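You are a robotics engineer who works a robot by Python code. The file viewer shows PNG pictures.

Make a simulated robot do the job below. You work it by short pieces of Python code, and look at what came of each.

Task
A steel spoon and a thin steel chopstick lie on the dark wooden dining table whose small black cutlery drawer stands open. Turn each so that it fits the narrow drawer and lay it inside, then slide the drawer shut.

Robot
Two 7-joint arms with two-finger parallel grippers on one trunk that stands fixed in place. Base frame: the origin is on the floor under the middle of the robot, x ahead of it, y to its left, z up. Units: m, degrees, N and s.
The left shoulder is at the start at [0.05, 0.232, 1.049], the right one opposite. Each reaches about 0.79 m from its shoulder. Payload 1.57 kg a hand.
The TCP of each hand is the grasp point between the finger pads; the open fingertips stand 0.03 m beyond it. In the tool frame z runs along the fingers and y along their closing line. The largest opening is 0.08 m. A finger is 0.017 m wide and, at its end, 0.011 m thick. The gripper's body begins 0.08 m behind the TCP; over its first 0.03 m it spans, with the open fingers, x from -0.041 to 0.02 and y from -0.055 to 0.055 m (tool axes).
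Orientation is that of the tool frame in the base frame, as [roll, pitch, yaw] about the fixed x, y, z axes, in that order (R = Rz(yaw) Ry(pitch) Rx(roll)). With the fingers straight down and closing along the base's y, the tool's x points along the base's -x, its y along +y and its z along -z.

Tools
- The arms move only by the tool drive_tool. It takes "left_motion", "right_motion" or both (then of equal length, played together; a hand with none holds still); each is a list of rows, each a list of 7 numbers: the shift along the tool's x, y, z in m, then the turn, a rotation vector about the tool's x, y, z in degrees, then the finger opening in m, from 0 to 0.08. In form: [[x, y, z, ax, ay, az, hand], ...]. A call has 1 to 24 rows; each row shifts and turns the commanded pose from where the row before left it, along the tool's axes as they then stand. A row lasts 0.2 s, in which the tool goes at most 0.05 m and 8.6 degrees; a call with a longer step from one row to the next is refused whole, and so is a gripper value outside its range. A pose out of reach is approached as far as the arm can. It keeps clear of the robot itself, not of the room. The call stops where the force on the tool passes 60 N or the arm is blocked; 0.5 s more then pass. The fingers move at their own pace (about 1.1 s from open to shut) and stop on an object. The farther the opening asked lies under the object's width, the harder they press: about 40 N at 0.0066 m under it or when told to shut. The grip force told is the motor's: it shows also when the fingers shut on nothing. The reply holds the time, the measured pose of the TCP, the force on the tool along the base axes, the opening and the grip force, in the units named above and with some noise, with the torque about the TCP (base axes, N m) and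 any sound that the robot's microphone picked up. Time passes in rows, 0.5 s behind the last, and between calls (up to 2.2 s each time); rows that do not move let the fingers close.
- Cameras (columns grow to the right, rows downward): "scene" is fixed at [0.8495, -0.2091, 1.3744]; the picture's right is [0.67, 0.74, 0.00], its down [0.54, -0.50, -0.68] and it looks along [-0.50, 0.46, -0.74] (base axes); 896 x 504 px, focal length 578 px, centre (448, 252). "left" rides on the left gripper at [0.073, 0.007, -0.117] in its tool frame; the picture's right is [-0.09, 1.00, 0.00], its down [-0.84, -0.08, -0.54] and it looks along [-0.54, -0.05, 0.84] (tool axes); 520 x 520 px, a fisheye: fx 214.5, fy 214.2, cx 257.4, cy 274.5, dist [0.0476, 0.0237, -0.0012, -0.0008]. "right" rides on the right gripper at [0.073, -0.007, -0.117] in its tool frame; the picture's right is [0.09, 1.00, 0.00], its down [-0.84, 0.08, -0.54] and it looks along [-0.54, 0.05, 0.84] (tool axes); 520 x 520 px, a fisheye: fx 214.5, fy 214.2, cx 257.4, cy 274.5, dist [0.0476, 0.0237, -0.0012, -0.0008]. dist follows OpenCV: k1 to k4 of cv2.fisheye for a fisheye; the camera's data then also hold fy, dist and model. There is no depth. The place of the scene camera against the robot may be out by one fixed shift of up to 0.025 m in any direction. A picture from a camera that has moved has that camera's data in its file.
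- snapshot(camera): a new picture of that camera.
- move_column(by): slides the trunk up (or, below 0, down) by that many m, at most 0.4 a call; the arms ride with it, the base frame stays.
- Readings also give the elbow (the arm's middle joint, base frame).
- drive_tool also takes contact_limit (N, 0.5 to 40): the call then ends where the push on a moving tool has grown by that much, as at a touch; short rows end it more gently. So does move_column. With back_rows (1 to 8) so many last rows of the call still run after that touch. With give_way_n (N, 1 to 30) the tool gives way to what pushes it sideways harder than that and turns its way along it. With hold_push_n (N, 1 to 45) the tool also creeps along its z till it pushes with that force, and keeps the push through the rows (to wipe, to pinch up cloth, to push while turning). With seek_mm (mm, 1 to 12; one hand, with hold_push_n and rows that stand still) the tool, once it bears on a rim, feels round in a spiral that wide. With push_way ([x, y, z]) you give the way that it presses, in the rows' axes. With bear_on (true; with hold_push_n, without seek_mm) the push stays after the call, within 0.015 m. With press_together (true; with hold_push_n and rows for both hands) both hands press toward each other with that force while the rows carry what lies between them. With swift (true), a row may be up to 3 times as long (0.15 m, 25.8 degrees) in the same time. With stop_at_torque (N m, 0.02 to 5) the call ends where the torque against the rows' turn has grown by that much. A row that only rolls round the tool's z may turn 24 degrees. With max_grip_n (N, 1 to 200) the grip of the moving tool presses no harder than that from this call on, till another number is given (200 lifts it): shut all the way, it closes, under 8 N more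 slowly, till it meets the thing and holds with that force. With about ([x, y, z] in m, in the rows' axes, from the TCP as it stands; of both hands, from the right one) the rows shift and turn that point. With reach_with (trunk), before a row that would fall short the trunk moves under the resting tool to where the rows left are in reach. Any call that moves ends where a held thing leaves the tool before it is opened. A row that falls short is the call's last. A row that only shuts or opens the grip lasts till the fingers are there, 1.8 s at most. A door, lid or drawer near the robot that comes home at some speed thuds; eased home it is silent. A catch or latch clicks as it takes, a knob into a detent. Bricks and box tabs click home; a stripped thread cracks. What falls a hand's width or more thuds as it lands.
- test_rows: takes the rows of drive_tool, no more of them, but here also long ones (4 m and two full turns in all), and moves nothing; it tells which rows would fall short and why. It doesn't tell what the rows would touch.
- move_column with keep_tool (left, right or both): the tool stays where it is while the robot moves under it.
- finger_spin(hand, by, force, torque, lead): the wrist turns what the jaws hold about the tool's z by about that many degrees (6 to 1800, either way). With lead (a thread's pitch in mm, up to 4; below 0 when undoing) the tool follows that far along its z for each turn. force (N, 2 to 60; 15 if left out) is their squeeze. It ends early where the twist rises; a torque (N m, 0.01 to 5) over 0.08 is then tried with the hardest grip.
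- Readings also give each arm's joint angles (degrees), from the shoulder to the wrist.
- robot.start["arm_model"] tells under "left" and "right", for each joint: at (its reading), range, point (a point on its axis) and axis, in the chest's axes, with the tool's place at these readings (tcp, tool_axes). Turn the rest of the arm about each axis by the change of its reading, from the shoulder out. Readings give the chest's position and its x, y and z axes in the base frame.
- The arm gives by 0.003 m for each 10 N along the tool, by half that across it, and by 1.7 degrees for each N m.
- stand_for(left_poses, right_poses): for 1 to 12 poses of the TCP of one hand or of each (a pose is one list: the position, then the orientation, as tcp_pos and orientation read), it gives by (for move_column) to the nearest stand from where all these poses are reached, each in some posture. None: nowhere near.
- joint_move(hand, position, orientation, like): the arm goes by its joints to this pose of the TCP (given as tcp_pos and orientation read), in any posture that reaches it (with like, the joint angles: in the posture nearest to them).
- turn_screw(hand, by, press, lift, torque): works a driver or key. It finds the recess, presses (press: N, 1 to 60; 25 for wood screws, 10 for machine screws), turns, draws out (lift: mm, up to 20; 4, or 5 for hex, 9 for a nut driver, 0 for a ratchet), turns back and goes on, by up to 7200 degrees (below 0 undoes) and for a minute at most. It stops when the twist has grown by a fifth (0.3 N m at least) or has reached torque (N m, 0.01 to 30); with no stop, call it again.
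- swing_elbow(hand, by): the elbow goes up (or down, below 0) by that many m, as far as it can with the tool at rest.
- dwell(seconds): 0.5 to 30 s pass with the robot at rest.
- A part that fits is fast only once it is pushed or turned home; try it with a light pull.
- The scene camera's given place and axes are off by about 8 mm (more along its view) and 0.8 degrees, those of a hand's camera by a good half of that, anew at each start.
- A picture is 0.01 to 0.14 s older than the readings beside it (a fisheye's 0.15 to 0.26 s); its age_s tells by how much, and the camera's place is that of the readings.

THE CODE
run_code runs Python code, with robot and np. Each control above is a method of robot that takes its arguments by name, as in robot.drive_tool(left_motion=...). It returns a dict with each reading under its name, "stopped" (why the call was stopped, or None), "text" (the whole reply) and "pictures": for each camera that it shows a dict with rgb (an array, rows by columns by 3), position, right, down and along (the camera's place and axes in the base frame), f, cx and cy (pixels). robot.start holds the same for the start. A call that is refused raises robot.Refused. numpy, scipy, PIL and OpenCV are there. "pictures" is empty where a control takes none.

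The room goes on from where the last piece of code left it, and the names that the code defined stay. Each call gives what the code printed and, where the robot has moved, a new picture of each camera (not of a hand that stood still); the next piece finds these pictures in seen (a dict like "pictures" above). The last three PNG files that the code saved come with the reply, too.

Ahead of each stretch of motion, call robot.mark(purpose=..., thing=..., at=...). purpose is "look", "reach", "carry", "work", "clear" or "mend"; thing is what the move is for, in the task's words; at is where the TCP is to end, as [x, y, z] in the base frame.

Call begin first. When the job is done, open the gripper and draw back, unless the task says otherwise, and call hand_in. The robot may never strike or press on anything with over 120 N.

Request:
begin()

```text
The code runs in /workdir/runs/start0.
clock: 0.0
left_tcp_pos: [0.4351, 0.3897, 0.9133]
left_orientation: [-179.9, 0.2, 180.0]
left_wrist_force: [-0.3, -0.9, -0.1]
left_moment: [0.03, 0.0, 0.02]
left_grip_width: 0.0802
left_grip_force: 0.1
left_joint angles: [-33.8, 126.6, 24.7, 94.6, 119.5, -74.6, 19.0]
left_elbow: [0.1693, 0.4644, 1.1887]
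right_tcp_pos: [0.463, -0.0424, 0.9318]
right_orientation: [180.0, 0.0, -179.9]
right_wrist_force: [-0.9, 0.6, 1.3]
right_moment: [0.02, 0.0, 0.01]
right_grip_width: 0.0801
right_grip_force: 0.0
right_joint angles: [96.5, 15.5, -81.2, 81.5, -85.3, 101.3, -113.0]
right_elbow: [0.3385, -0.2902, 1.0872]
trunk travel left (down, up): [-0.218, 0.225]
chest position: [0.0003, 0.0001, 1.0491]
chest axes: [[1.0, 0.0, 0.0], [0.0, 1.0, 0.0], [0.0, 0.0, 1.0]]
at 0 s; pictures: scene, right, left
```

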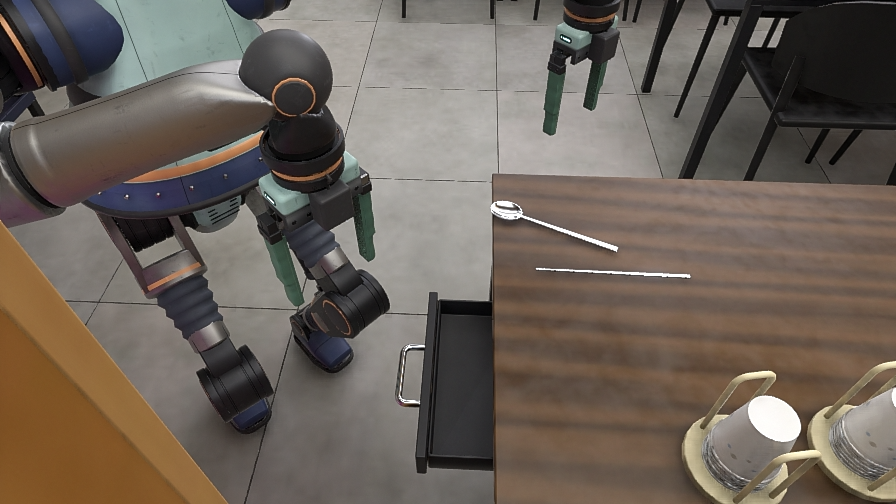

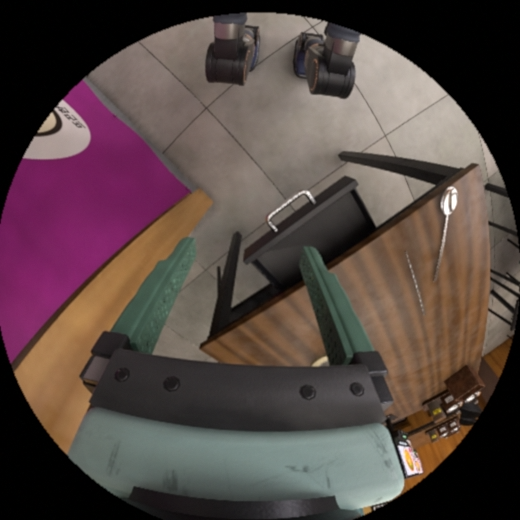

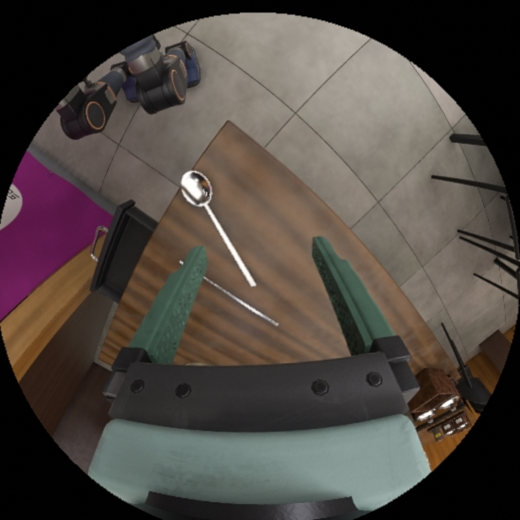

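```python
import cv2, os
from PIL import Image
S=robot.start
print(S.keys())
for k,p in S['pictures'].items():
    print(k,{a:(np.round(b,4).tolist() if a!='model' else b) for a,b in p.items() if a!='rgb'})
    Image.fromarray(p['rgb']).save(f's0_{k}.png')
print(S['arm_model'])
def up(name,rgb,box,s):
    x0,y0,x1,y1=box
    im=cv2.resize(rgb[y0:y1,x0:x1],None,fx=s,fy=s,interpolation=cv2.INTER_CUBIC)
    Image.fromarray(im).save(name)
P0=S['pictures']
up('a.png',P0['scene']['rgb'],(380,160,720,504),3)
up('b.png',P0['left']['rgb'],(80,110,330,360),4)
up('c.png',P0['right']['rgb'],(220,130,490,370),4)
print(os.getcwd())
```

```text
dict_keys(['stopped', 'text', 'clock', 'left_tcp_pos', 'left_orientation', 'left_wrist_force', 'left_moment', 'left_grip_width', 'left_grip_force', 'left_joint angles', 'left_elbow', 'right_tcp_pos', 'right_orientation', 'right_wrist_force', 'right_moment', 'right_grip_width', 'right_grip_force', 'right_joint angles', 'right_elbow', 'trunk travel left (down, up)', 'chest position', 'chest axes', 'pictures', 'arm_model'])
scene {'position': [0.8495, -0.2091, 1.3744], 'right': [0.673, 0.7397, 0.0], 'down': [0.5446, -0.4955, -0.6766], 'along': [-0.5005, 0.4554, -0.7363], 'f': 577.5, 'cx': 448.0, 'cy': 252.0, 'age_s': 0.108}
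right {'position': [0.3909, -0.0487, 1.0485], 'right': [-0.0906, 0.9959, -0.0006], 'down': [0.8367, 0.0764, 0.5423], 'along': [0.5401, 0.0487, -0.8402], 'f': 214.5, 'cx': 257.4, 'cy': 274.5, 'fy': 214.2, 'dist': [0.0476, 0.0237, -0.0012, -0.0008], 'model': 'fisheye', 'age_s': 0.203}
left {'position': [0.362, 0.3984, 1.0317], 'right': [0.0921, 0.9958, 0.0005], 'down': [0.8363, -0.0776, 0.5427], 'along': [0.5405, -0.0495, -0.8399], 'f': 214.5, 'cx': 257.4, 'cy': 274.5, 'fy': 214.2, 'dist': [0.0476, 0.0237, -0.0012, -0.0008], 'model': 'fisheye', 'age_s': 0.175}
{'left': {'at': [-33.82, 126.62, 24.71, 94.57, 119.54, -74.55, 19.0], 'range': [[-66.0, 170.0], [-23.0, 147.0], [-147.0, 147.0], [2.0, 144.0], [-164.0, 164.0], [-115.0, 115.0], [-172.0, 172.0]], 'point': [[0.05, 0.1677, 0.0], [0.05, 0.2321, 0.0], [0.0793, 0.303, 0.0438], [0.1666, 0.4635, 0.1414], [0.2579, 0.4506, 0.1267], [0.4346, 0.39, 0.0752], [0.4347, 0.39, 0.0202]], 'axis': [[0.0, -1.0, 0.0], [0.8308, 0.0, -0.5565], [-0.332, -0.8026, -0.4956], [-0.0585, 0.5419, -0.8384], [-0.912, 0.3125, 0.2656], [-0.3244, -0.9459, -0.0007], [-0.0009, -0.0004, 1.0]], 'slides': [False, False, False, False, False, False, False], 'tcp': [0.4348, 0.3901, -0.1348], 'tool_axes': [[-1.0, -0.0012, -0.0009], [-0.0012, 1.0, 0.0004], [0.0009, 0.0004, -1.0]]}, 'right': {'at': [96.5, 15.48, -81.24, 81.51, -85.28, 101.29, -112.98], 'range': [[-66.0, 170.0], [-23.0, 147.0], [-147.0, 147.0], [2.0, 144.0], [-164.0, 164.0], [-115.0, 115.0], [-172.0, 172.0]], 'point': [[0.05, -0.1677, 0.0], [0.05, -0.2321, 0.0], [0.1346, -0.2557, 0.0096], [0.3369, -0.2916, 0.0358], [0.3901, -0.2174, 0.0552], [0.4644, -0.0425, 0.0931], [0.4644, -0.0425, 0.0381]], 'axis': [[0.0, -1.0, 0.0], [0.1133, 0.0, -0.9936], [0.9575, -0.2668, 0.1092], [-0.1523, -0.1467, 0.9774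], [0.3835, 0.9027, 0.1953], [-0.9204, 0.3911, -0.0004], [0.0002, -0.0006, -1.0]], 'slides': [False, False, False, False, False, False, False], 'tcp': [0.4644, -0.0426, -0.1169], 'tool_axes': [[-1.0, 0.0007, -0.0002], [0.0007, 1.0, -0.0006], [0.0002, -0.0006, -1.0]]}}
/workdir/runs/start0
at 0 s; pictures: a.png, b.png, c.png
```

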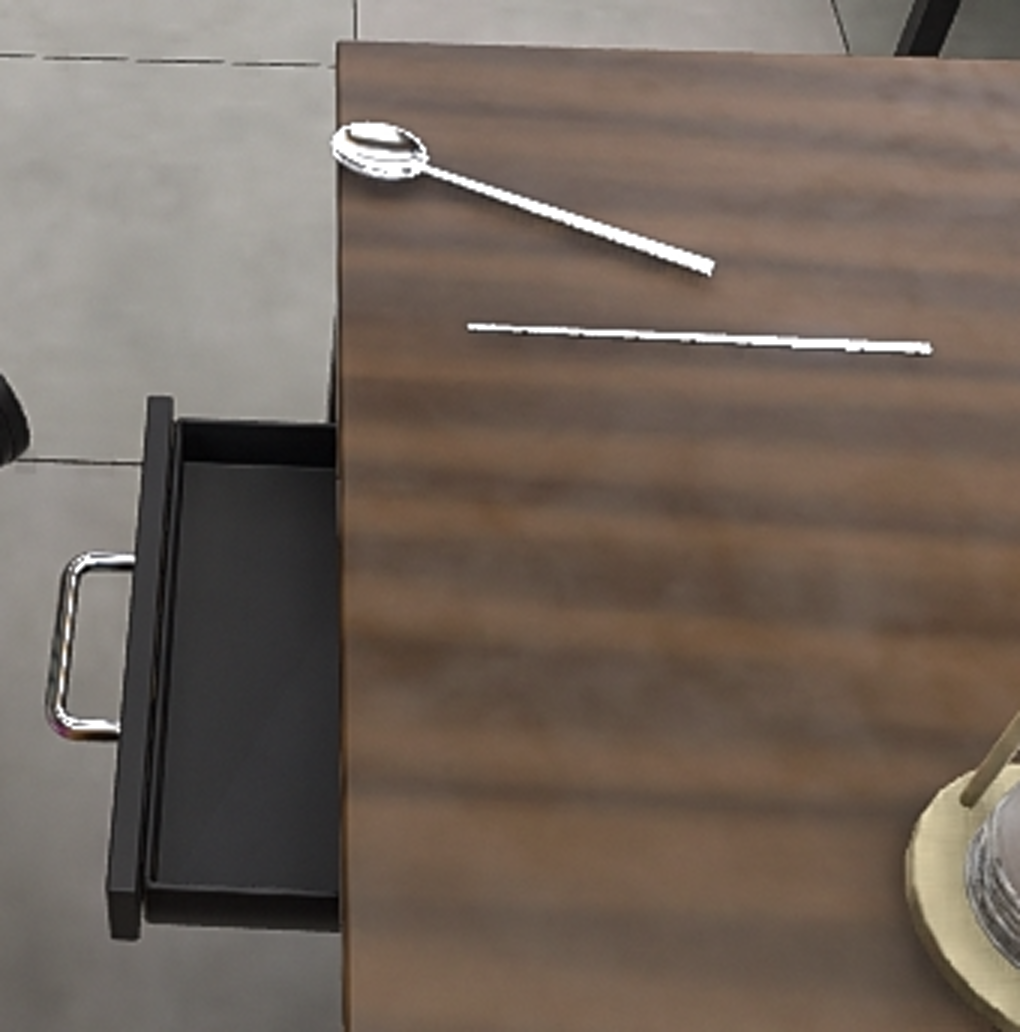

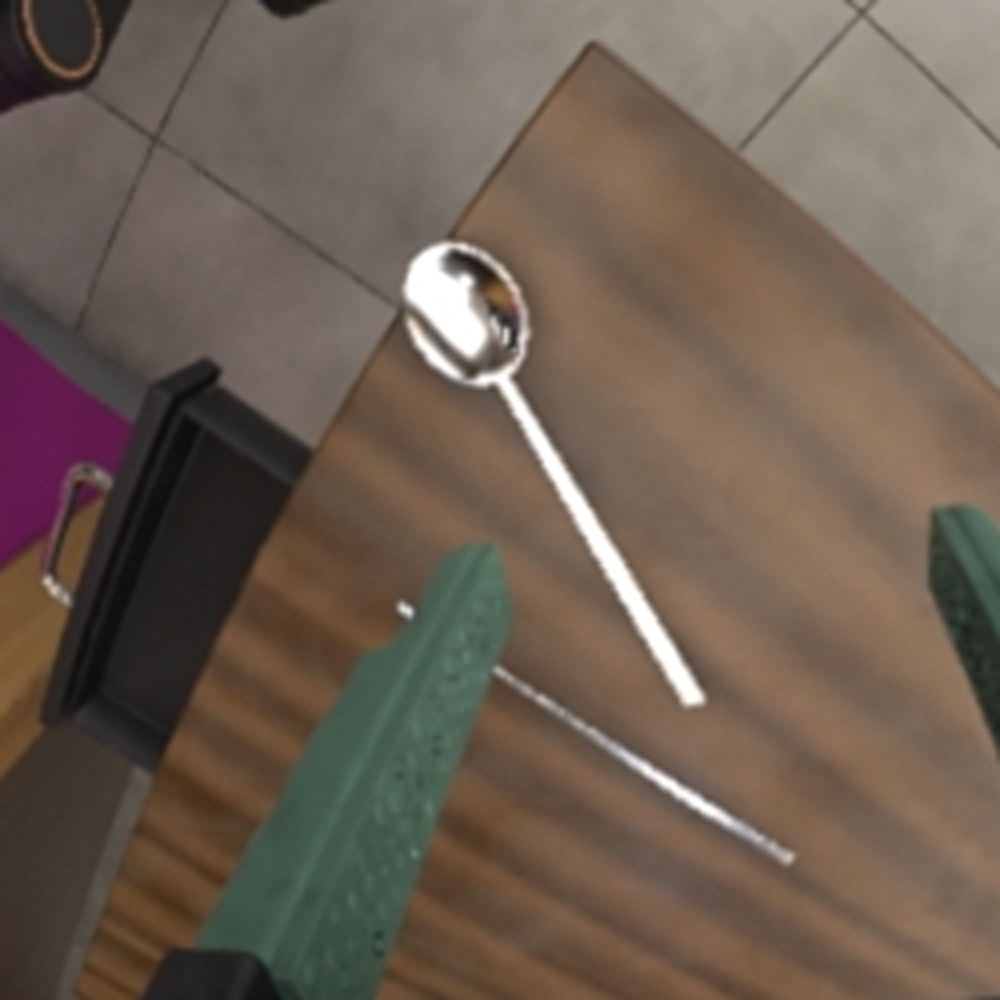

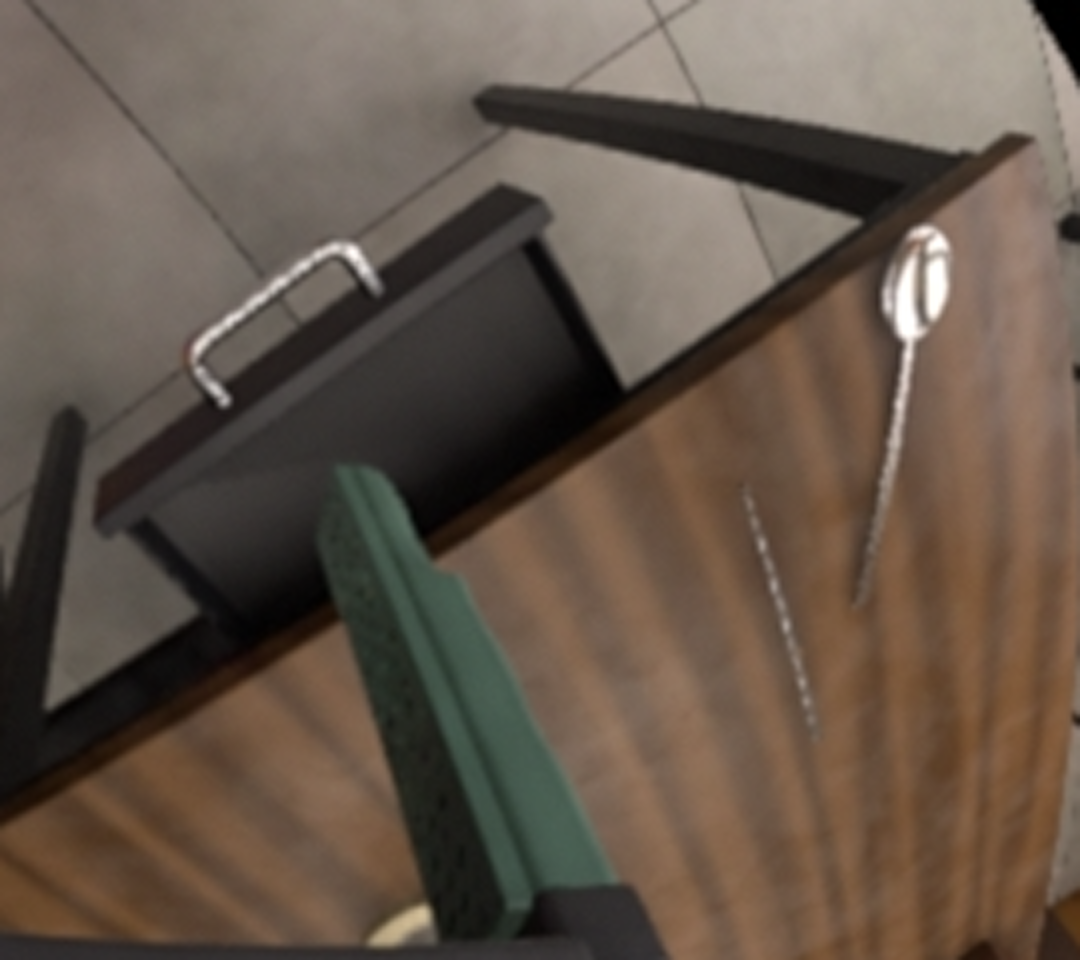

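```python
from scipy.spatial.transform import Rotation as Rot
from scipy.optimize import least_squares
def ray(p,uv):
    u,v=uv
    if p.get('model')=='fisheye':
        K=np.array([[p['f'],0,p['cx']],[0,p['fy'],p['cy']],[0,0,1.]])
        xd=(u-p['cx'])/p['f']; yd=(v-p['cy'])/p['fy']; td=np.hypot(xd,yd); th=td
        k=p['dist']
        for _ in range(30):
            f=th*(1+k[0]*th**2+k[1]*th**4+k[2]*th**6+k[3]*th**8)-td
            df=1+3*k[0]*th**2+5*k[1]*th**4+7*k[2]*th**6+9*k[3]*th**8
            th-=f/df
        d=np.array([np.sin(th)*xd/td,np.sin(th)*yd/td,np.cos(th)])
    else:
        d=np.array([(u-p['cx'])/p['f'],(v-p['cy'])/p['f'],1.]); d/=np.linalg.norm(d)
    R=np.array([p['right'],p['down'],p['along']]).T
    return np.array(p['position'],float),R@d
def proj(p,X):
    R=np.array([p['right'],p['down'],p['along']])
    c=R@(np.array(X)-np.array(p['position']))
    if p.get('model')=='fisheye':
        r=np.hypot(c[0],c[1]); th=np.arctan2(r,c[2]); k=p['dist']
        td=th*(1+k[0]*th**2+k[1]*th**4+k[2]*th**6+k[3]*th**8)
        return np.array([p['cx']+p['f']*td*c[0]/r,p['cy']+p['fy']*td*c[1]/r])
    return np.array([p['cx']+p['f']*c[0]/c[2],p['cy']+p['f']*c[1]/c[2]])
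def tri(obs):
    A=np.zeros((3,3));b=np.zeros(3)
    for p,uv in obs:
        o,d=ray(p,uv);M=np.eye(3)-np.outer(d,d);A+=M;b+=M@o
    X=np.linalg.solve(A,b)
    return X,[np.round(proj(p,X)-uv,1).tolist() for p,uv in obs]
def onz(p,uv,z):
    o,d=ray(p,uv);return o+d*(z-o[2])/d[2]
def un(uv,o,s): return np.array([(uv[0]+.5)/s-.5+o[0],(uv[1]+.5)/s-.5+o[1]])
sc=lambda *uv:(P0['scene'],un(uv,(380,160),3))
le=lambda *uv:(P0['left'],un(uv,(80,110),4))
ri=lambda *uv:(P0['right'],un(uv,(220,130),4))
F={'corner':[sc(337,42),le(594,42),ri(1034,140)],
'sp_end':[sc(713,268),le(695,703),ri(860,603)],
'sp_neck':[sc(427,169),le(501,378),ri(908,342)],
'ch_thin':[sc(468,326),le(400,605),ri(745,485)],
'ch_thick':[sc(932,349),le(793,859),ri(816,738)],
'pan_far_out':[sc(149,397),le(151,386),ri(541,200)],
'pan_far_in':[sc(172,397),le(168,394),ri(552,215)],
'pan_near_out':[sc(108,889),le(42,718),ri(95,522)],
'pan_near_in':[sc(137,889),le(55,727),ri(108,537)],
'h_far':[sc(75,562),le(78,470),ri(343,246)],
'h_near':[sc(55,724),le(48,582),ri(192,355)],
}
np.set_printoptions(precision=4,suppress=True)
for k,o in F.items():
    print(k,*tri(o),'| LR',tri(o[1:])[0])
```

```text
corner [0.32   0.3673 0.7218] [[-3.9, 2.5], [2.5, 1.0], [2.6, 1.4]] | LR [0.3183 0.3638 0.7176]
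sp_end [0.5798 0.3748 0.7287] [[-4.3, 3.4], [2.0, 0.4], [1.7, 1.6]] | LR [0.5794 0.3712 0.7256]
sp_neck [0.4322 0.3201 0.7294] [[-4.9, 2.9], [2.9, 1.7], [2.7, 1.3]] | LR [0.431  0.3154 0.7256]
ch_thin [0.5205 0.2555 0.727 ] [[-4.9, 3.1], [2.0, 0.8], [2.6, 1.5]] | LR [0.52   0.2508 0.7235]
ch_thick [0.6846 0.413  0.7252] [[-3.4, 4.2], [1.1, 0.1], [1.9, 1.3]] | LR [0.6866 0.4109 0.7204]
pan_far_out [0.4172 0.1343 0.6772] [[-5.4, 3.1], [1.1, 0.8], [4.4, 1.5]] | LR [0.4164 0.128  0.6713]
pan_far_in [0.4234 0.1425 0.6761] [[-6.4, 3.1], [1.6, 0.9], [4.5, 1.8]] | LR [0.4221 0.1355 0.6704]
pan_near_out [ 0.5996 -0.048   0.6753] [[-7.4, 4.2], [0.1, 1.1], [5.0, 0.5]] | LR [ 0.6035 -0.0582  0.666 ]
pan_near_in [ 0.6074 -0.0403  0.6757] [[-8.2, 4.5], [0.2, 1.3], [5.3, 0.5]] | LR [ 0.6114 -0.0511  0.666 ]
h_far [0.4556 0.0523 0.6554] [[-5.7, 2.3], [1.0, 1.1], [3.8, 0.9]] | LR [0.4549 0.046  0.6504]
h_near [ 0.5169 -0.0093  0.6531] [[-5.7, 3.3], [0.1, 0.7], [4.4, 0.8]] | LR [ 0.5186 -0.0173  0.645 ]
at 0 s; pictures: none, as the robot has not moved
```

```python
up('a.png',P0['scene']['rgb'],(250,160,400,320),6)
up('b.png',P0['scene']['rgb'],(510,0,660,150),6)
im=np.vstack([cv2.resize(P0[k]['rgb'][220:400,90:420],None,fx=3,fy=3,interpolation=cv2.INTER_CUBIC) for k in('left','right')])
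Image.fromarray(im).save('c.png')
def Rof(o): return Rot.from_euler('xyz',o,degrees=True).as_matrix()
for h in('left','right'):
    T=np.array(S[h+'_tcp_pos']);R=Rof(S[h+'_orientation'])
    for s in(-1,1):
        X=T+R@np.array([0,s*.0455,.03])
        print(h,s,X,proj(P0['scene'],X),proj(P0[h],X))
```

```text
left -1 [0.4352 0.3441 0.8834] [539.7539 134.1313] [197.9756 255.6254]
left 1 [0.4352 0.4351 0.8832] [580.408  109.6889] [313.1333 245.927 ]
right -1 [ 0.4631 -0.0879  0.9018] [283.0389 299.6869] [198.1739 245.6923]
right 1 [0.4629 0.0031 0.9018] [354.5967 255.697 ] [314.8697 255.004 ]
at 0 s; pictures: a.png, b.png, c.png
```

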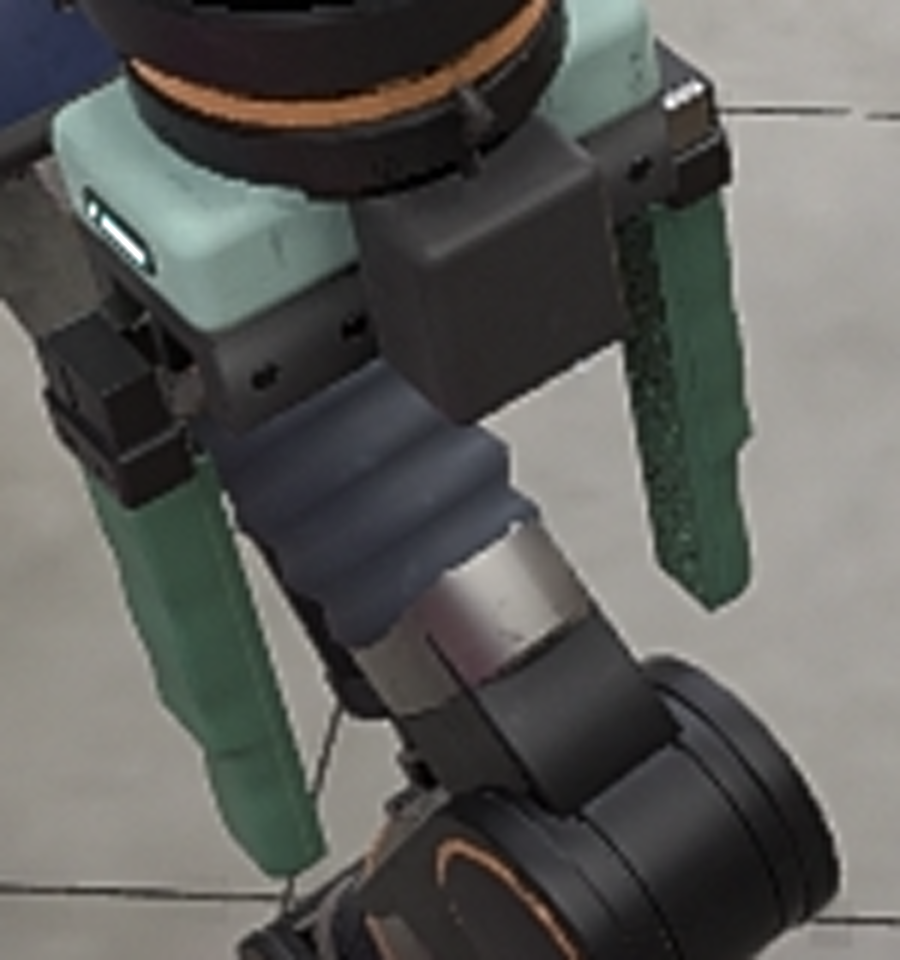

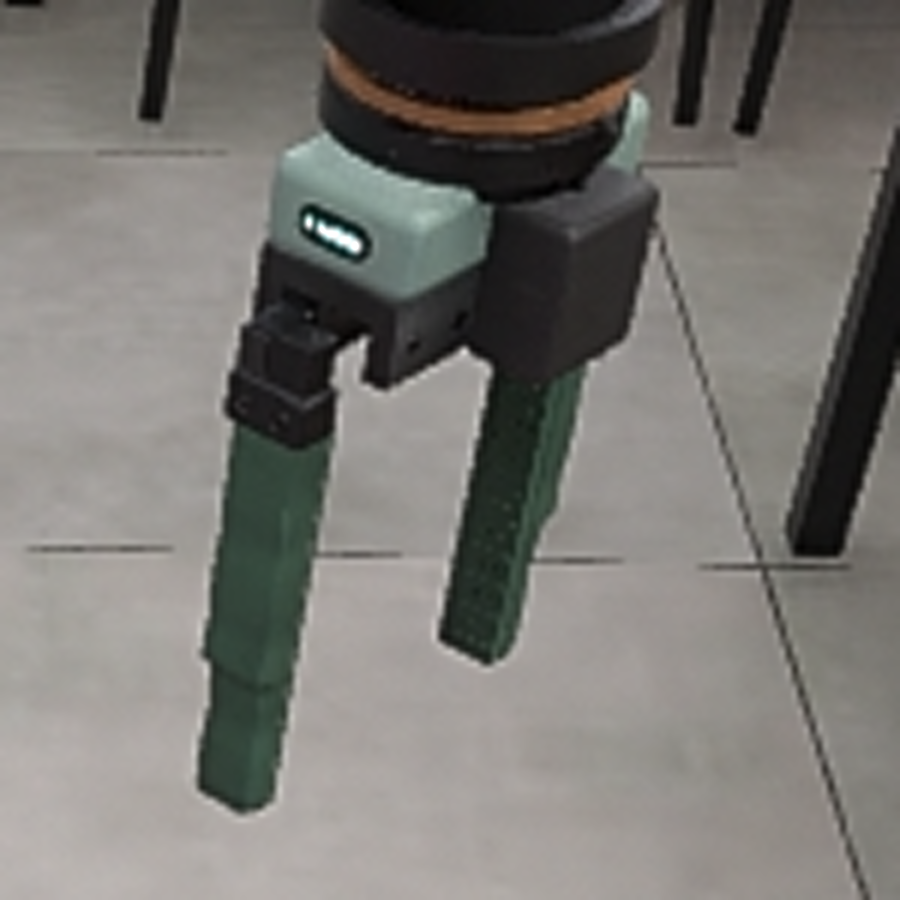

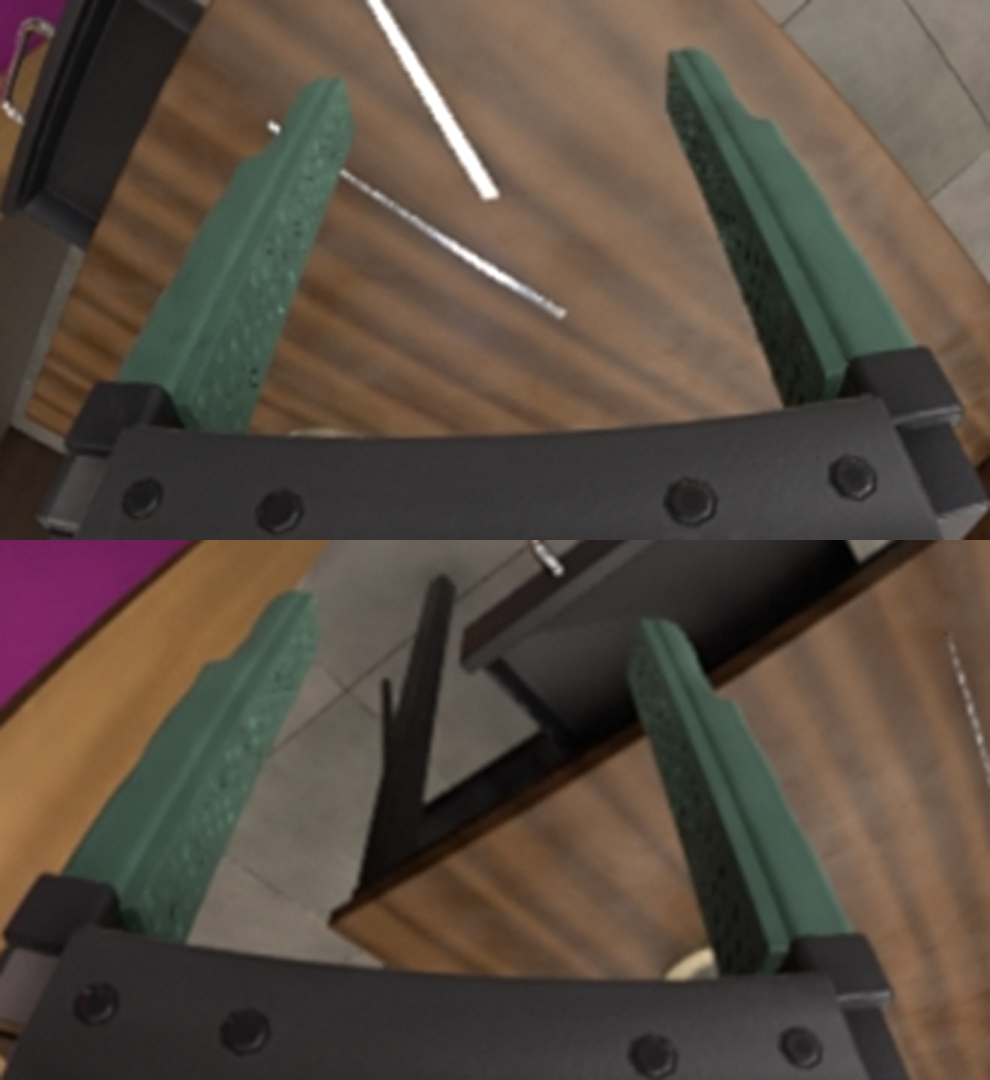

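```python
def pose(r,h): return np.array(r[h+'_tcp_pos'],float),Rof(r[h+'_orientation'])
for k in P0: P0[k]['name']=k
def corr(p,c):
    R=np.array([p['right'],p['down'],p['along']]).T
    R2=R@Rot.from_rotvec(c[3:]).as_matrix()
    q={k:v for k,v in p.items()}
    q['position']=np.array(p['position'])+R@c[:3]
    q['right'],q['down'],q['along']=R2.T
    return q
def tp(r,h,x,y,z=.03):
    T,R=pose(r,h);return T+R@np.array([x,y,z])
w=.008
KN=[(P0['scene'],un((440,641),(510,0),6),tp(S,'left',w,.04)),
(P0['scene'],un((489,665),(510,0),6),tp(S,'left',-w,.04)),
(P0['scene'],un((273,798),(510,0),6),tp(S,'left',-w,-.04)),
(P0['scene'],un((657,567),(250,160),6),tp(S,'right',w,.04)),
(P0['scene'],un((711,611),(250,160),6),tp(S,'right',-w,.04)),
(P0['scene'],un((326,851),(250,160),6),tp(S,'right',-w,-.04))]
for h,pts,dv in(('left',[(342,79),(355,128),(670,53),(667,103)],0),('right',[(316,595),(317,642),(642,621),(628,668)],540)):
    for uv,(x,y) in zip(pts,[(w,-.04),(-w,-.04),(w,.04),(-w,.04)]):
        KN.append((P0[h],un((uv[0],uv[1]-dv),(90,220),3),tp(S,h,x,y)))
names=['scene','left','right']
def BA(F,KN,verbose=True,Z={}):
    keys=list(F)
    x0=np.concatenate([np.zeros(18)]+[tri(F[k])[0] for k in keys])
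    def res(x):
        C={n:x[6*i:6*i+6] for i,n in enumerate(names)}
        r=[C['scene'][:3]/.015,C['scene'][3:]/np.radians(.6)]
        for n in names[1:]: r+=[C[n][:3]/.003,C[n][3:]/np.radians(.35)]
        for p,uv,X in KN: r.append((proj(corr(p,C[p['name']]),X)-uv)/1.0)
        for i,k in enumerate(keys):
            X=x[18+3*i:21+3*i]
            for p,uv in F[k]: r.append((proj(corr(p,C[p['name']]),X)-uv)/.6)
            if k in Z: r.append([(X[2]-Z[k])/.001])
        return np.concatenate(r)
    s=least_squares(res,x0,loss='soft_l1',x_scale=.01)
    C={n:s.x[6*i:6*i+6] for i,n in enumerate(names)}
    X={k:s.x[18+3*i:21+3*i] for i,k in enumerate(keys)}
    if verbose:
        sd=np.sqrt(np.diag(np.linalg.inv(s.jac.T@s.jac)))
        for n in names: print(n,C[n][:3],np.degrees(C[n][3:]))
        for i,k in enumerate(keys): print(k,X[k],sd[18+3*i:21+3*i],[np.round(proj(corr(p,C[p['name']]),X[k])-uv,1).tolist() for p,uv in F[k]])
        print([np.round(proj(corr(p,C[p['name']]),Xk)-uv,1).tolist() for p,uv,Xk in KN])
    return C,X
C,X=BA(F,KN)
```

```text
scene [-0.018  -0.0018  0.0055] [-0.2669  0.3546  0.1747]
left [-0.0005 -0.0003  0.0046] [-0.0751 -0.8028 -0.274 ]
right [ 0.0056 -0.0004  0.0027] [0.068  0.3079 0.2452]
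corner [0.3212 0.36   0.7271] [0.0013 0.0012 0.002 ] [[0.7, 0.1], [-0.2, -0.2], [-0.1, -0.1]]
sp_end [0.5747 0.367  0.7337] [0.0012 0.0014 0.0017] [[-0.3, -0.1], [0.3, -0.0], [-0.3, 0.5]]
sp_neck [0.4303 0.3135 0.7343] [0.0012 0.0011 0.0017] [[-0.3, 0.0], [0.2, 0.6], [0.1, -0.4]]
ch_thin [0.5167 0.2499 0.7316] [0.0011 0.0011 0.0016] [[0.1, -0.1], [-0.1, -0.2], [-0.2, 0.1]]
ch_thick [0.6772 0.4047 0.7298] [0.0014 0.0018 0.002 ] [[-0.2, 0.1], [0.2, -0.0], [0.1, 0.3]]
pan_far_out [0.4155 0.1305 0.6829] [0.0012 0.0012 0.002 ] [[0.1, 0.3], [-0.2, -0.0], [0.3, -0.1]]
pan_far_in [0.4216 0.1385 0.6818] [0.0013 0.0014 0.002 ] [[-0.9, 0.2], [0.2, 0.1], [0.6, 0.2]]
pan_near_out [ 0.5942 -0.0496  0.6812] [0.0017 0.0012 0.0025] [[0.1, 0.1], [-0.4, -0.1], [0.1, -0.1]]
pan_near_in [ 0.6021 -0.0414  0.6814] [0.0017 0.0013 0.0025] [[-0.2, 0.2], [-0.1, 0.1], [0.8, 0.0]]
h_far [0.4533 0.0491 0.6611] [0.0014 0.0015 0.0025] [[0.3, -0.4], [0.2, 0.3], [-1.1, -0.3]]
h_near [ 0.5132 -0.0115  0.6592] [0.0016 0.0015 0.0026] [[0.9, -0.1], [-0.5, -0.3], [-0.5, -0.1]]
[[-0.2, -0.4], [0.3, 0.2], [1.0, -0.1], [-0.9, -0.6], [-1.0, 0.1], [0.5, -0.0], [1.0, -1.1], [0.9, 0.9], [-1.3, -1.2], [-0.9, 1.3], [0.4, -0.9], [1.1, 2.4], [-1.0, -1.5], [-0.2, 1.2]]
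at 0 s; pictures: none, as the robot has not moved
```

```python
PC={k:corr(P0[k],C[k]) for k in P0}
def g(im,gam=.5): return (255*(im/255.)**gam).astype(np.uint8)
# average a few scene snapshots for less grain
def avg(cam,n=6):
    ps=[robot.snapshot(camera=cam)['pictures'][cam] for _ in range(n)]
    p=dict(ps[0]); p['rgb']=np.mean([q['rgb'].astype(float) for q in ps],0).round().astype(np.uint8)
    for k in('position','right','down','along'): p[k]=np.mean([q[k] for q in ps],0)
    p['name']=cam
    return p
A0={k:avg(k,4) for k in names}
up('a.png',g(A0['scene']['rgb']),(385,280,515,480),5)
up('b.png',g(A0['left']['rgb']),(80,185,180,315),8)
up('c.png',g(A0['right']['rgb']),(230,165,390,300),7)
for k in names: print(k,A0[k]['position'],P0[k]['position'],A0[k]['along'],P0[k]['along'])
zt=.728
e=[onz(PC['scene'],sc(*uv)[1],zt) for uv in[(337,42),(339,300),(345,1025),(1015,60)]]
print(e)
d=e[2]-e[0];print(np.degrees(np.arctan2(d[1],d[0])));d=e[3]-e[0];print(np.degrees(np.arctan2(d[1],d[0])))
```

```text
scene [ 0.8495 -0.2091  1.3744] [ 0.8495 -0.2091  1.3744] [-0.5005  0.4554 -0.7363] [-0.5005  0.4554 -0.7363]
left [0.362  0.3984 1.0317] [0.362  0.3984 1.0317] [ 0.5405 -0.0495 -0.8399] [ 0.5405 -0.0495 -0.8399]
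right [ 0.3909 -0.0487  1.0485] [ 0.3909 -0.0487  1.0485] [ 0.5401  0.0487 -0.8402] [ 0.5401  0.0487 -0.8402]
[array([0.3211, 0.3585, 0.728 ]), array([0.4602, 0.2178, 0.728 ]), array([ 0.7063, -0.0308,  0.728 ]), array([0.5924, 0.6312, 0.728 ])]
-45.30136649665595
45.156610296414584
at 0 s; pictures: a.png, b.png, c.png
```

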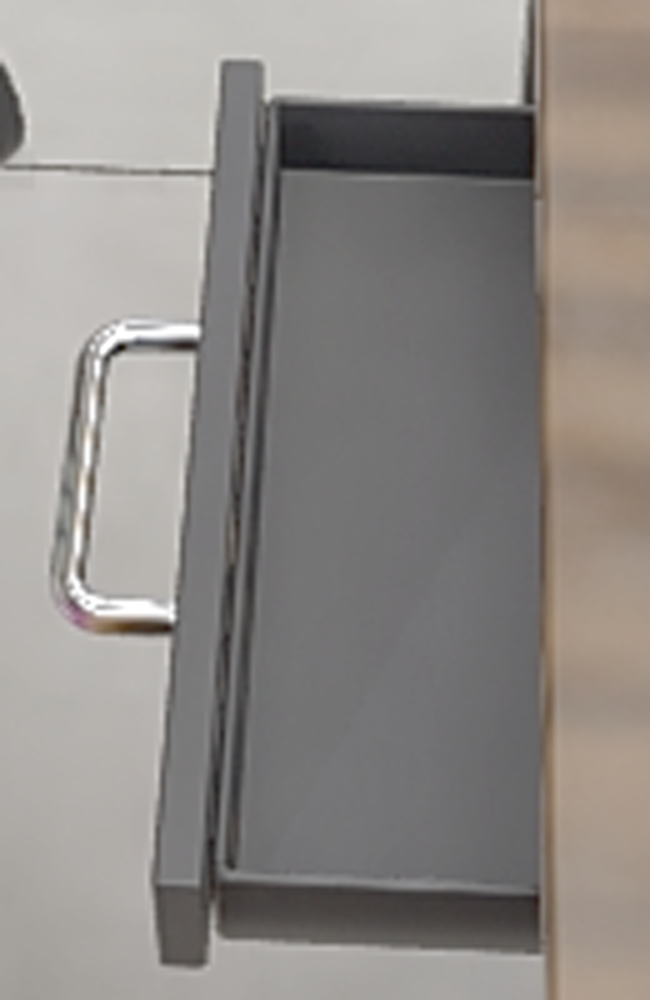

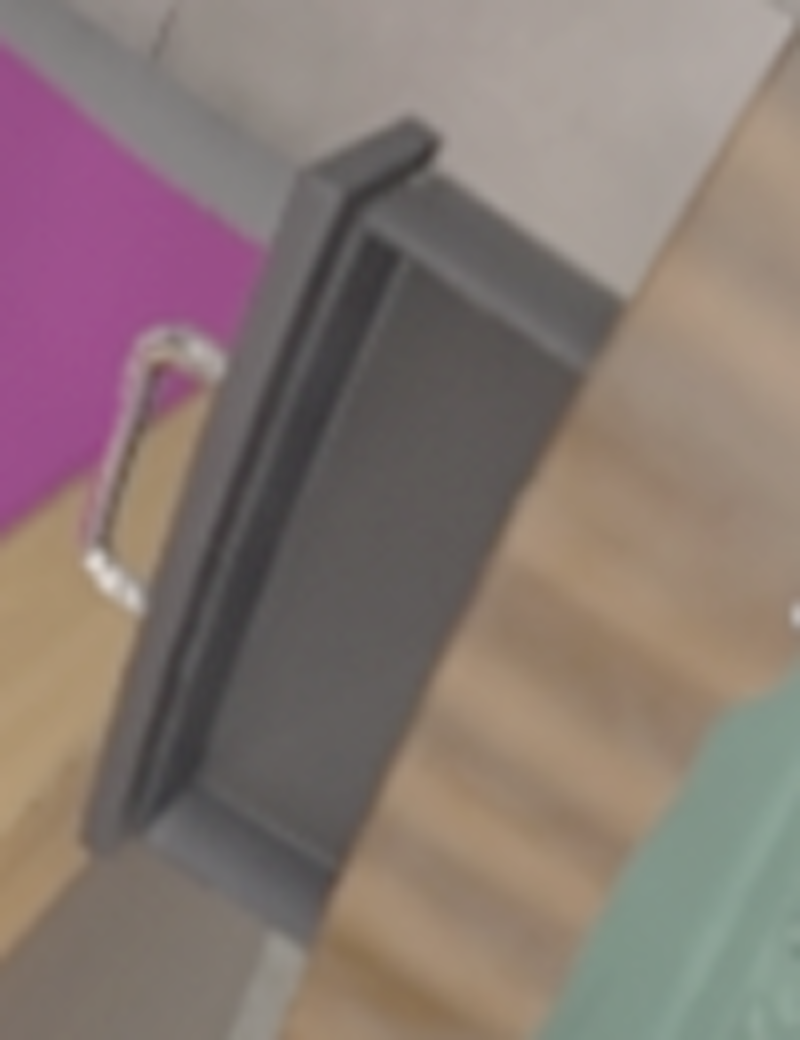

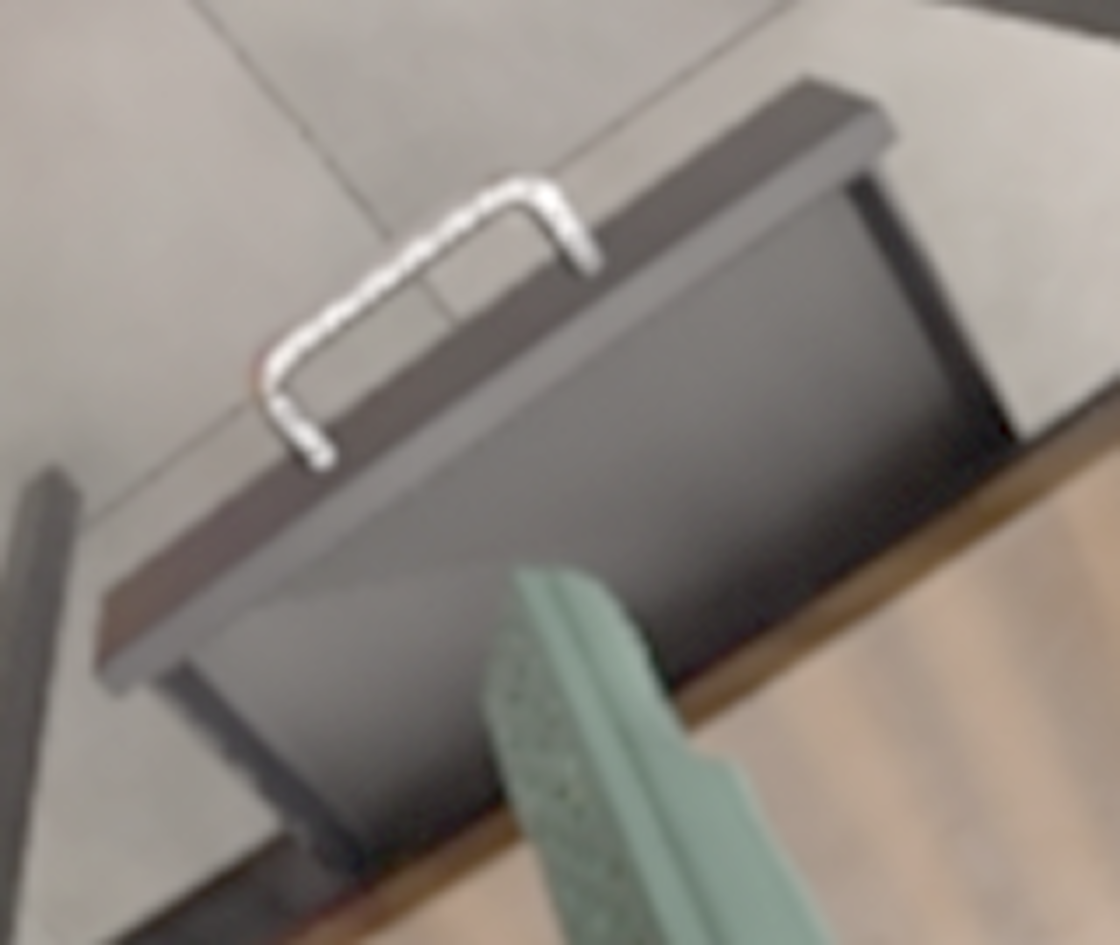

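```python
ang=np.radians(-45.2)
U=np.array([np.cos(ang),np.sin(ang),0]);V=np.array([-np.sin(ang),np.cos(ang),0]);O=np.array([0.3211,0.3585,0])
def uvz(X): return np.array([(X-O)@U,(X-O)@V,X[2]])
def xyz(u,v,z): return O+u*U+v*V+np.array([0,0,z])
s2=lambda *uv:(PC['scene'],un(uv,(385,280),5))
l2=lambda *uv:(PC['left'],un(uv,(80,185),8))
r2=lambda *uv:(PC['right'],un(uv,(230,165),7))
G={'rim_far_in':[s2(279,106),l2(366,232)],
'floor_far':[s2(281,168),l2(408,258)],
'rim_near_in':[s2(229,869),l2(138,824)],
'pan_far_bot_out':[l2(412,115),r2(808,75)],
'pan_near_bot_out':[s2(162,964),r2(103,598)],
}
for k,o in G.items():
    x,e=tri(o);print(k,uvz(x),e)
for k in X: print(k,uvz(X[k]))
for z in(.635,.64,.645,.65):
    print(z,uvz(onz(*s2(281,168),z)),uvz(onz(*s2(530,178),z)),uvz(onz(*l2(196,783),z)),uvz(onz(*r2(845,185),z)),uvz(onz(*r2(190,662),z)))
# spoon
for z in(.735,.74):
    print('tip',uvz(onz(PC['scene'],sc(332,143)[1],z)),uvz(onz(PC['left'],le(432,246)[1],z)),uvz(onz(PC['right'],ri(930,226)[1],z)))
print(np.linalg.norm(X['ch_thin']-X['ch_thick']),np.linalg.norm(X['sp_end']-onz(PC['left'],le(432,246)[1],.738)))
up('a.png',A0['scene']['rgb'],(480,190,700,290),6)
up('b.png',A0['left']['rgb'],(170,160,290,335),6)
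up('c.png',A0['right']['rgb'],(390,175,480,325),7)
```

```text
rim_far_in [ 0.2372 -0.0763  0.6741] [[0.2, 0.0], [-0.1, -0.1]]
floor_far [ 0.248  -0.0728  0.6561] [[1.9, 0.6], [-1.2, -0.9]]
rim_near_in [ 0.4732 -0.0783  0.6713] [[-1.3, -0.5], [0.6, 0.4]]
pan_far_bot_out [ 0.2274 -0.0935  0.633 ] [[-0.0, -0.1], [-0.0, 0.1]]
pan_near_bot_out [ 0.4835 -0.0936  0.6345] [[0.3, -0.2], [-0.1, -0.1]]
corner [-0.001   0.0011  0.7271]
sp_end [0.1727 0.186  0.7337]
sp_neck [0.1089 0.0457 0.7343]
ch_thin [0.2149 0.0622 0.7316]
ch_thick [0.2182 0.2852 0.7298]
pan_far_out [ 0.2283 -0.0937  0.6829]
pan_far_in [ 0.2269 -0.0837  0.6818]
pan_near_out [ 0.482  -0.0937  0.6812]
pan_near_in [ 0.4817 -0.0824  0.6814]
h_far [ 0.3127 -0.1242  0.6611]
h_near [ 0.3979 -0.1244  0.6592]
0.635 [ 0.2315 -0.0766  0.635 ] [0.2318 0.0016 0.635 ] [ 0.4844 -0.0784  0.635 ] [ 0.2349 -0.0613  0.635 ] [ 0.4771 -0.0593  0.635 ]
0.64 [ 0.2352 -0.0764  0.64  ] [0.2354 0.0013 0.64  ] [ 0.4783 -0.0767  0.64  ] [ 0.2361 -0.0633  0.64  ] [ 0.4753 -0.0614  0.64  ]
0.645 [ 0.2388 -0.0762  0.645 ] [0.2391 0.001  0.645 ] [ 0.4721 -0.075   0.645 ] [ 0.2373 -0.0654  0.645 ] [ 0.4736 -0.0635  0.645 ]
0.65 [ 0.2425 -0.0759  0.65  ] [0.2428 0.0007 0.65  ] [ 0.466  -0.0732  0.65  ] [ 0.2385 -0.0675  0.65  ] [ 0.4719 -0.0656  0.65  ]
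tip [ 0.092  -0.0037  0.735 ] [ 0.0843 -0.0009  0.735 ] [ 0.0817 -0.0009  0.735 ]
tip [ 0.0973 -0.0041  0.74  ] [0.0829 0.0001 0.74  ] [ 0.0857 -0.0046  0.74  ]
0.2230463474640607 0.20660832504331886
at 0 s; pictures: a.png, b.png, c.png
```

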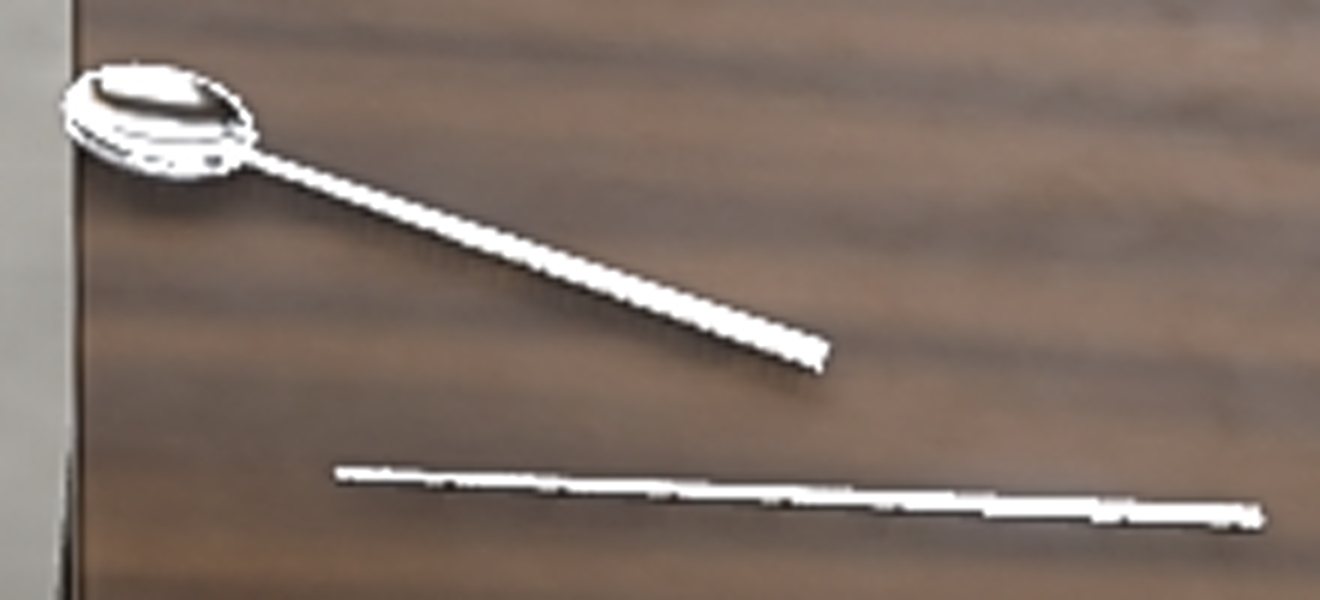

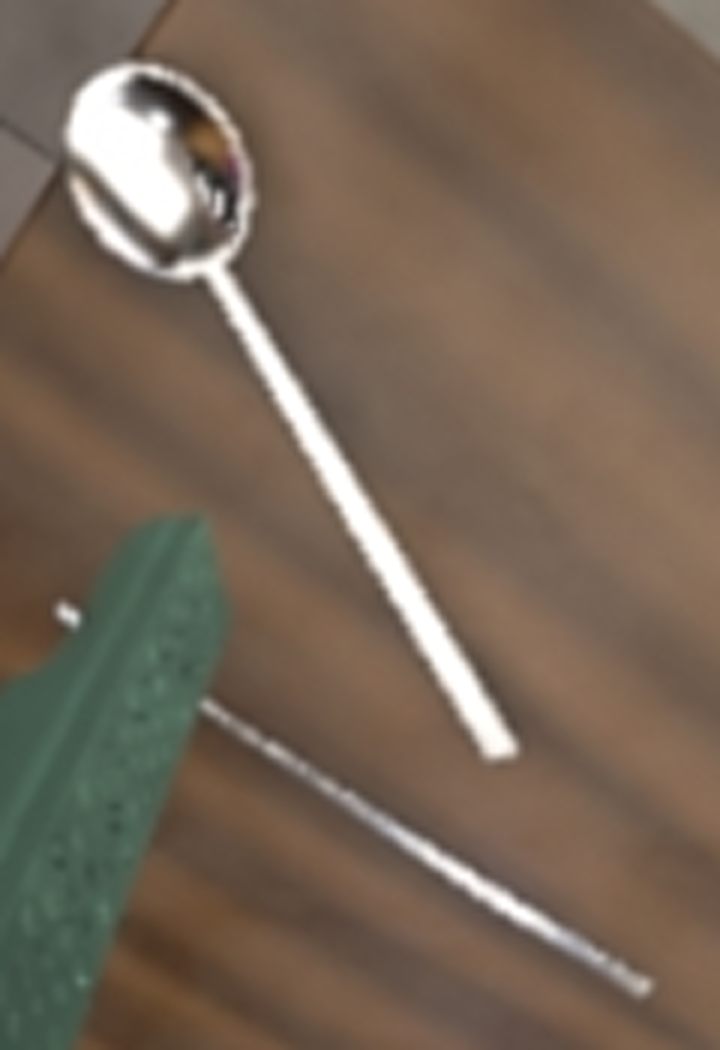

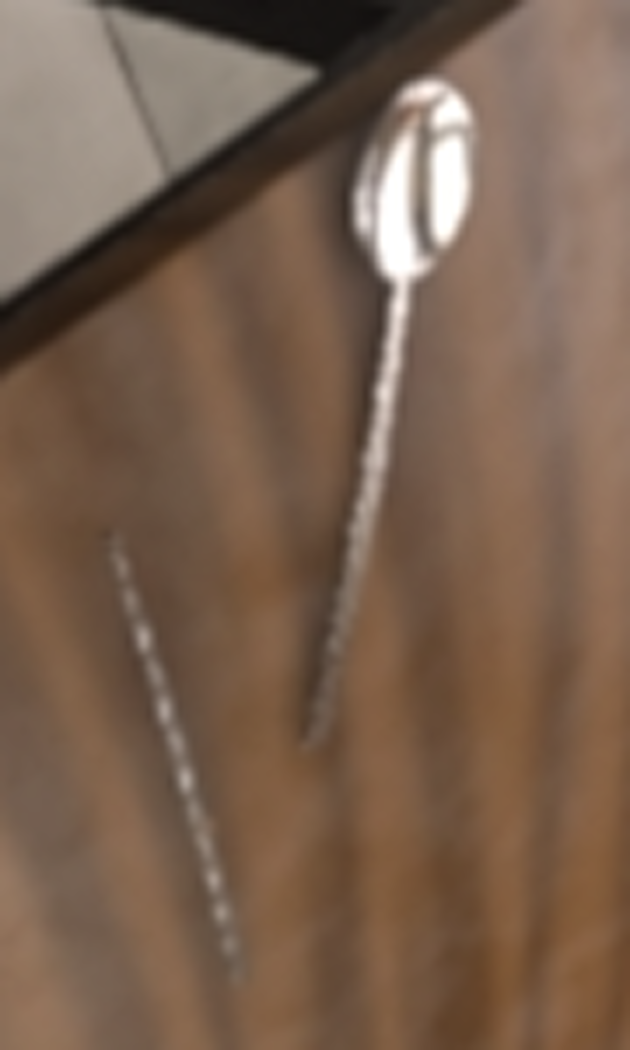

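```python
from scipy.spatial.transform import Slerp
from scipy.interpolate import PchipInterpolator
Rd=np.diag([-1.,1,-1])
def Ryaw(a): return Rot.from_euler('z',a,degrees=True).as_matrix()@Rd
def rel(poses,grips):
    rows=[]
    for (T0,R0),(T1,R1),gw in zip(poses[:-1],poses[1:],grips):
        rows.append([*map(float,R0.T@(T1-T0)),*map(float,np.degrees(Rot.from_matrix(R0.T@R1).as_rotvec())),float(gw)])
    return rows
sp_dir=X['sp_end']-X['sp_neck'];sp_dir[2]=0;sp_dir/=np.linalg.norm(sp_dir)
sp_g=X['sp_end']-sp_dir*.108;sp_yaw=np.degrees(np.arctan2(sp_dir[1],sp_dir[0]))
ch_g=(X['ch_thin']+X['ch_thick'])/2;d=X['ch_thick']-X['ch_thin'];ch_yaw=np.degrees(np.arctan2(d[1],d[0]))
print(sp_g,sp_yaw,ch_g,ch_yaw)
def atz(p,z): return np.array([p[0],p[1],z])
ps=[pose(S,'left'),(atz(sp_g,.80),Ryaw(sp_yaw)),(atz(sp_g,.758),Ryaw(sp_yaw)),(atz(sp_g,.81),Ryaw(sp_yaw)),(xyz(.352,-.04,.80),Ryaw(-45.2)),(xyz(.352,-.04,.674),Ryaw(-45.2)),(xyz(.352,-.04,.80),Ryaw(-45.2)),
(atz(ch_g,.80),Ryaw(ch_yaw)),(atz(ch_g,.758),Ryaw(ch_yaw)),(atz(ch_g,.80),Ryaw(ch_yaw)),(xyz(.355,-.055,.80),Ryaw(-45.2)),(xyz(.355,-.055,.674),Ryaw(-45.2))]
print(robot.test_rows(left_motion=rel(ps,[.03]*20))['text'])
print(uvz(pose(S,'right')[0]))
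# finger profile
T,R=pose(S,'left')
for uv in[(670,53),(700,52),(722,75),(748,117),(775,122),(850,240),(910,345),(825,385)]:
    o,d=ray(PC['left'],un(uv,(90,220),3));o=R.T@(o-T);d=R.T@d
    print(uv,o+d*(.0085-o[0])/d[0],o+d*(.006-o[0])/d[0])
up('c.png',g(A0['right']['rgb']),(180,130,490,380),4)
```

```text
[0.4735 0.3295 0.7337] 20.357232541432058 [0.5969 0.3273 0.7307] 43.95298664546312
left hand would fall short: row 4, 5, 6, 7, 8, 9, 10, 11 (row 4: joint 1, 2 at its end (1 is at the shoulder); short by 0.156 m and 40.0 degrees; another posture of the arm reaches the last pose; with reach_with the robot looks for a place from which the rows are in reach)
[ 0.3845 -0.1818  0.9318]
(670, 53) [0.0085 0.0402 0.0264] [0.006  0.0415 0.0321]
(700, 52) [0.0085 0.0476 0.026 ] [0.006  0.0492 0.0317]
(722, 75) [0.0085 0.0492 0.0126] [0.006  0.0508 0.0178]
(748, 117) [ 0.0085  0.0489 -0.0069] [ 0.006   0.0506 -0.0026]
(775, 122) [ 0.0085  0.0537 -0.0096] [ 0.006   0.0555 -0.0053]
(850, 240) [ 0.0085  0.0533 -0.0458] [ 0.006   0.0551 -0.043 ]
(910, 345) [ 0.0085  0.0529 -0.067 ] [ 0.006   0.0548 -0.0651]
(825, 385) [ 0.0085  0.0394 -0.071 ] [ 0.006   0.0407 -0.0693]
at 0 s; pictures: scene, c.png
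```

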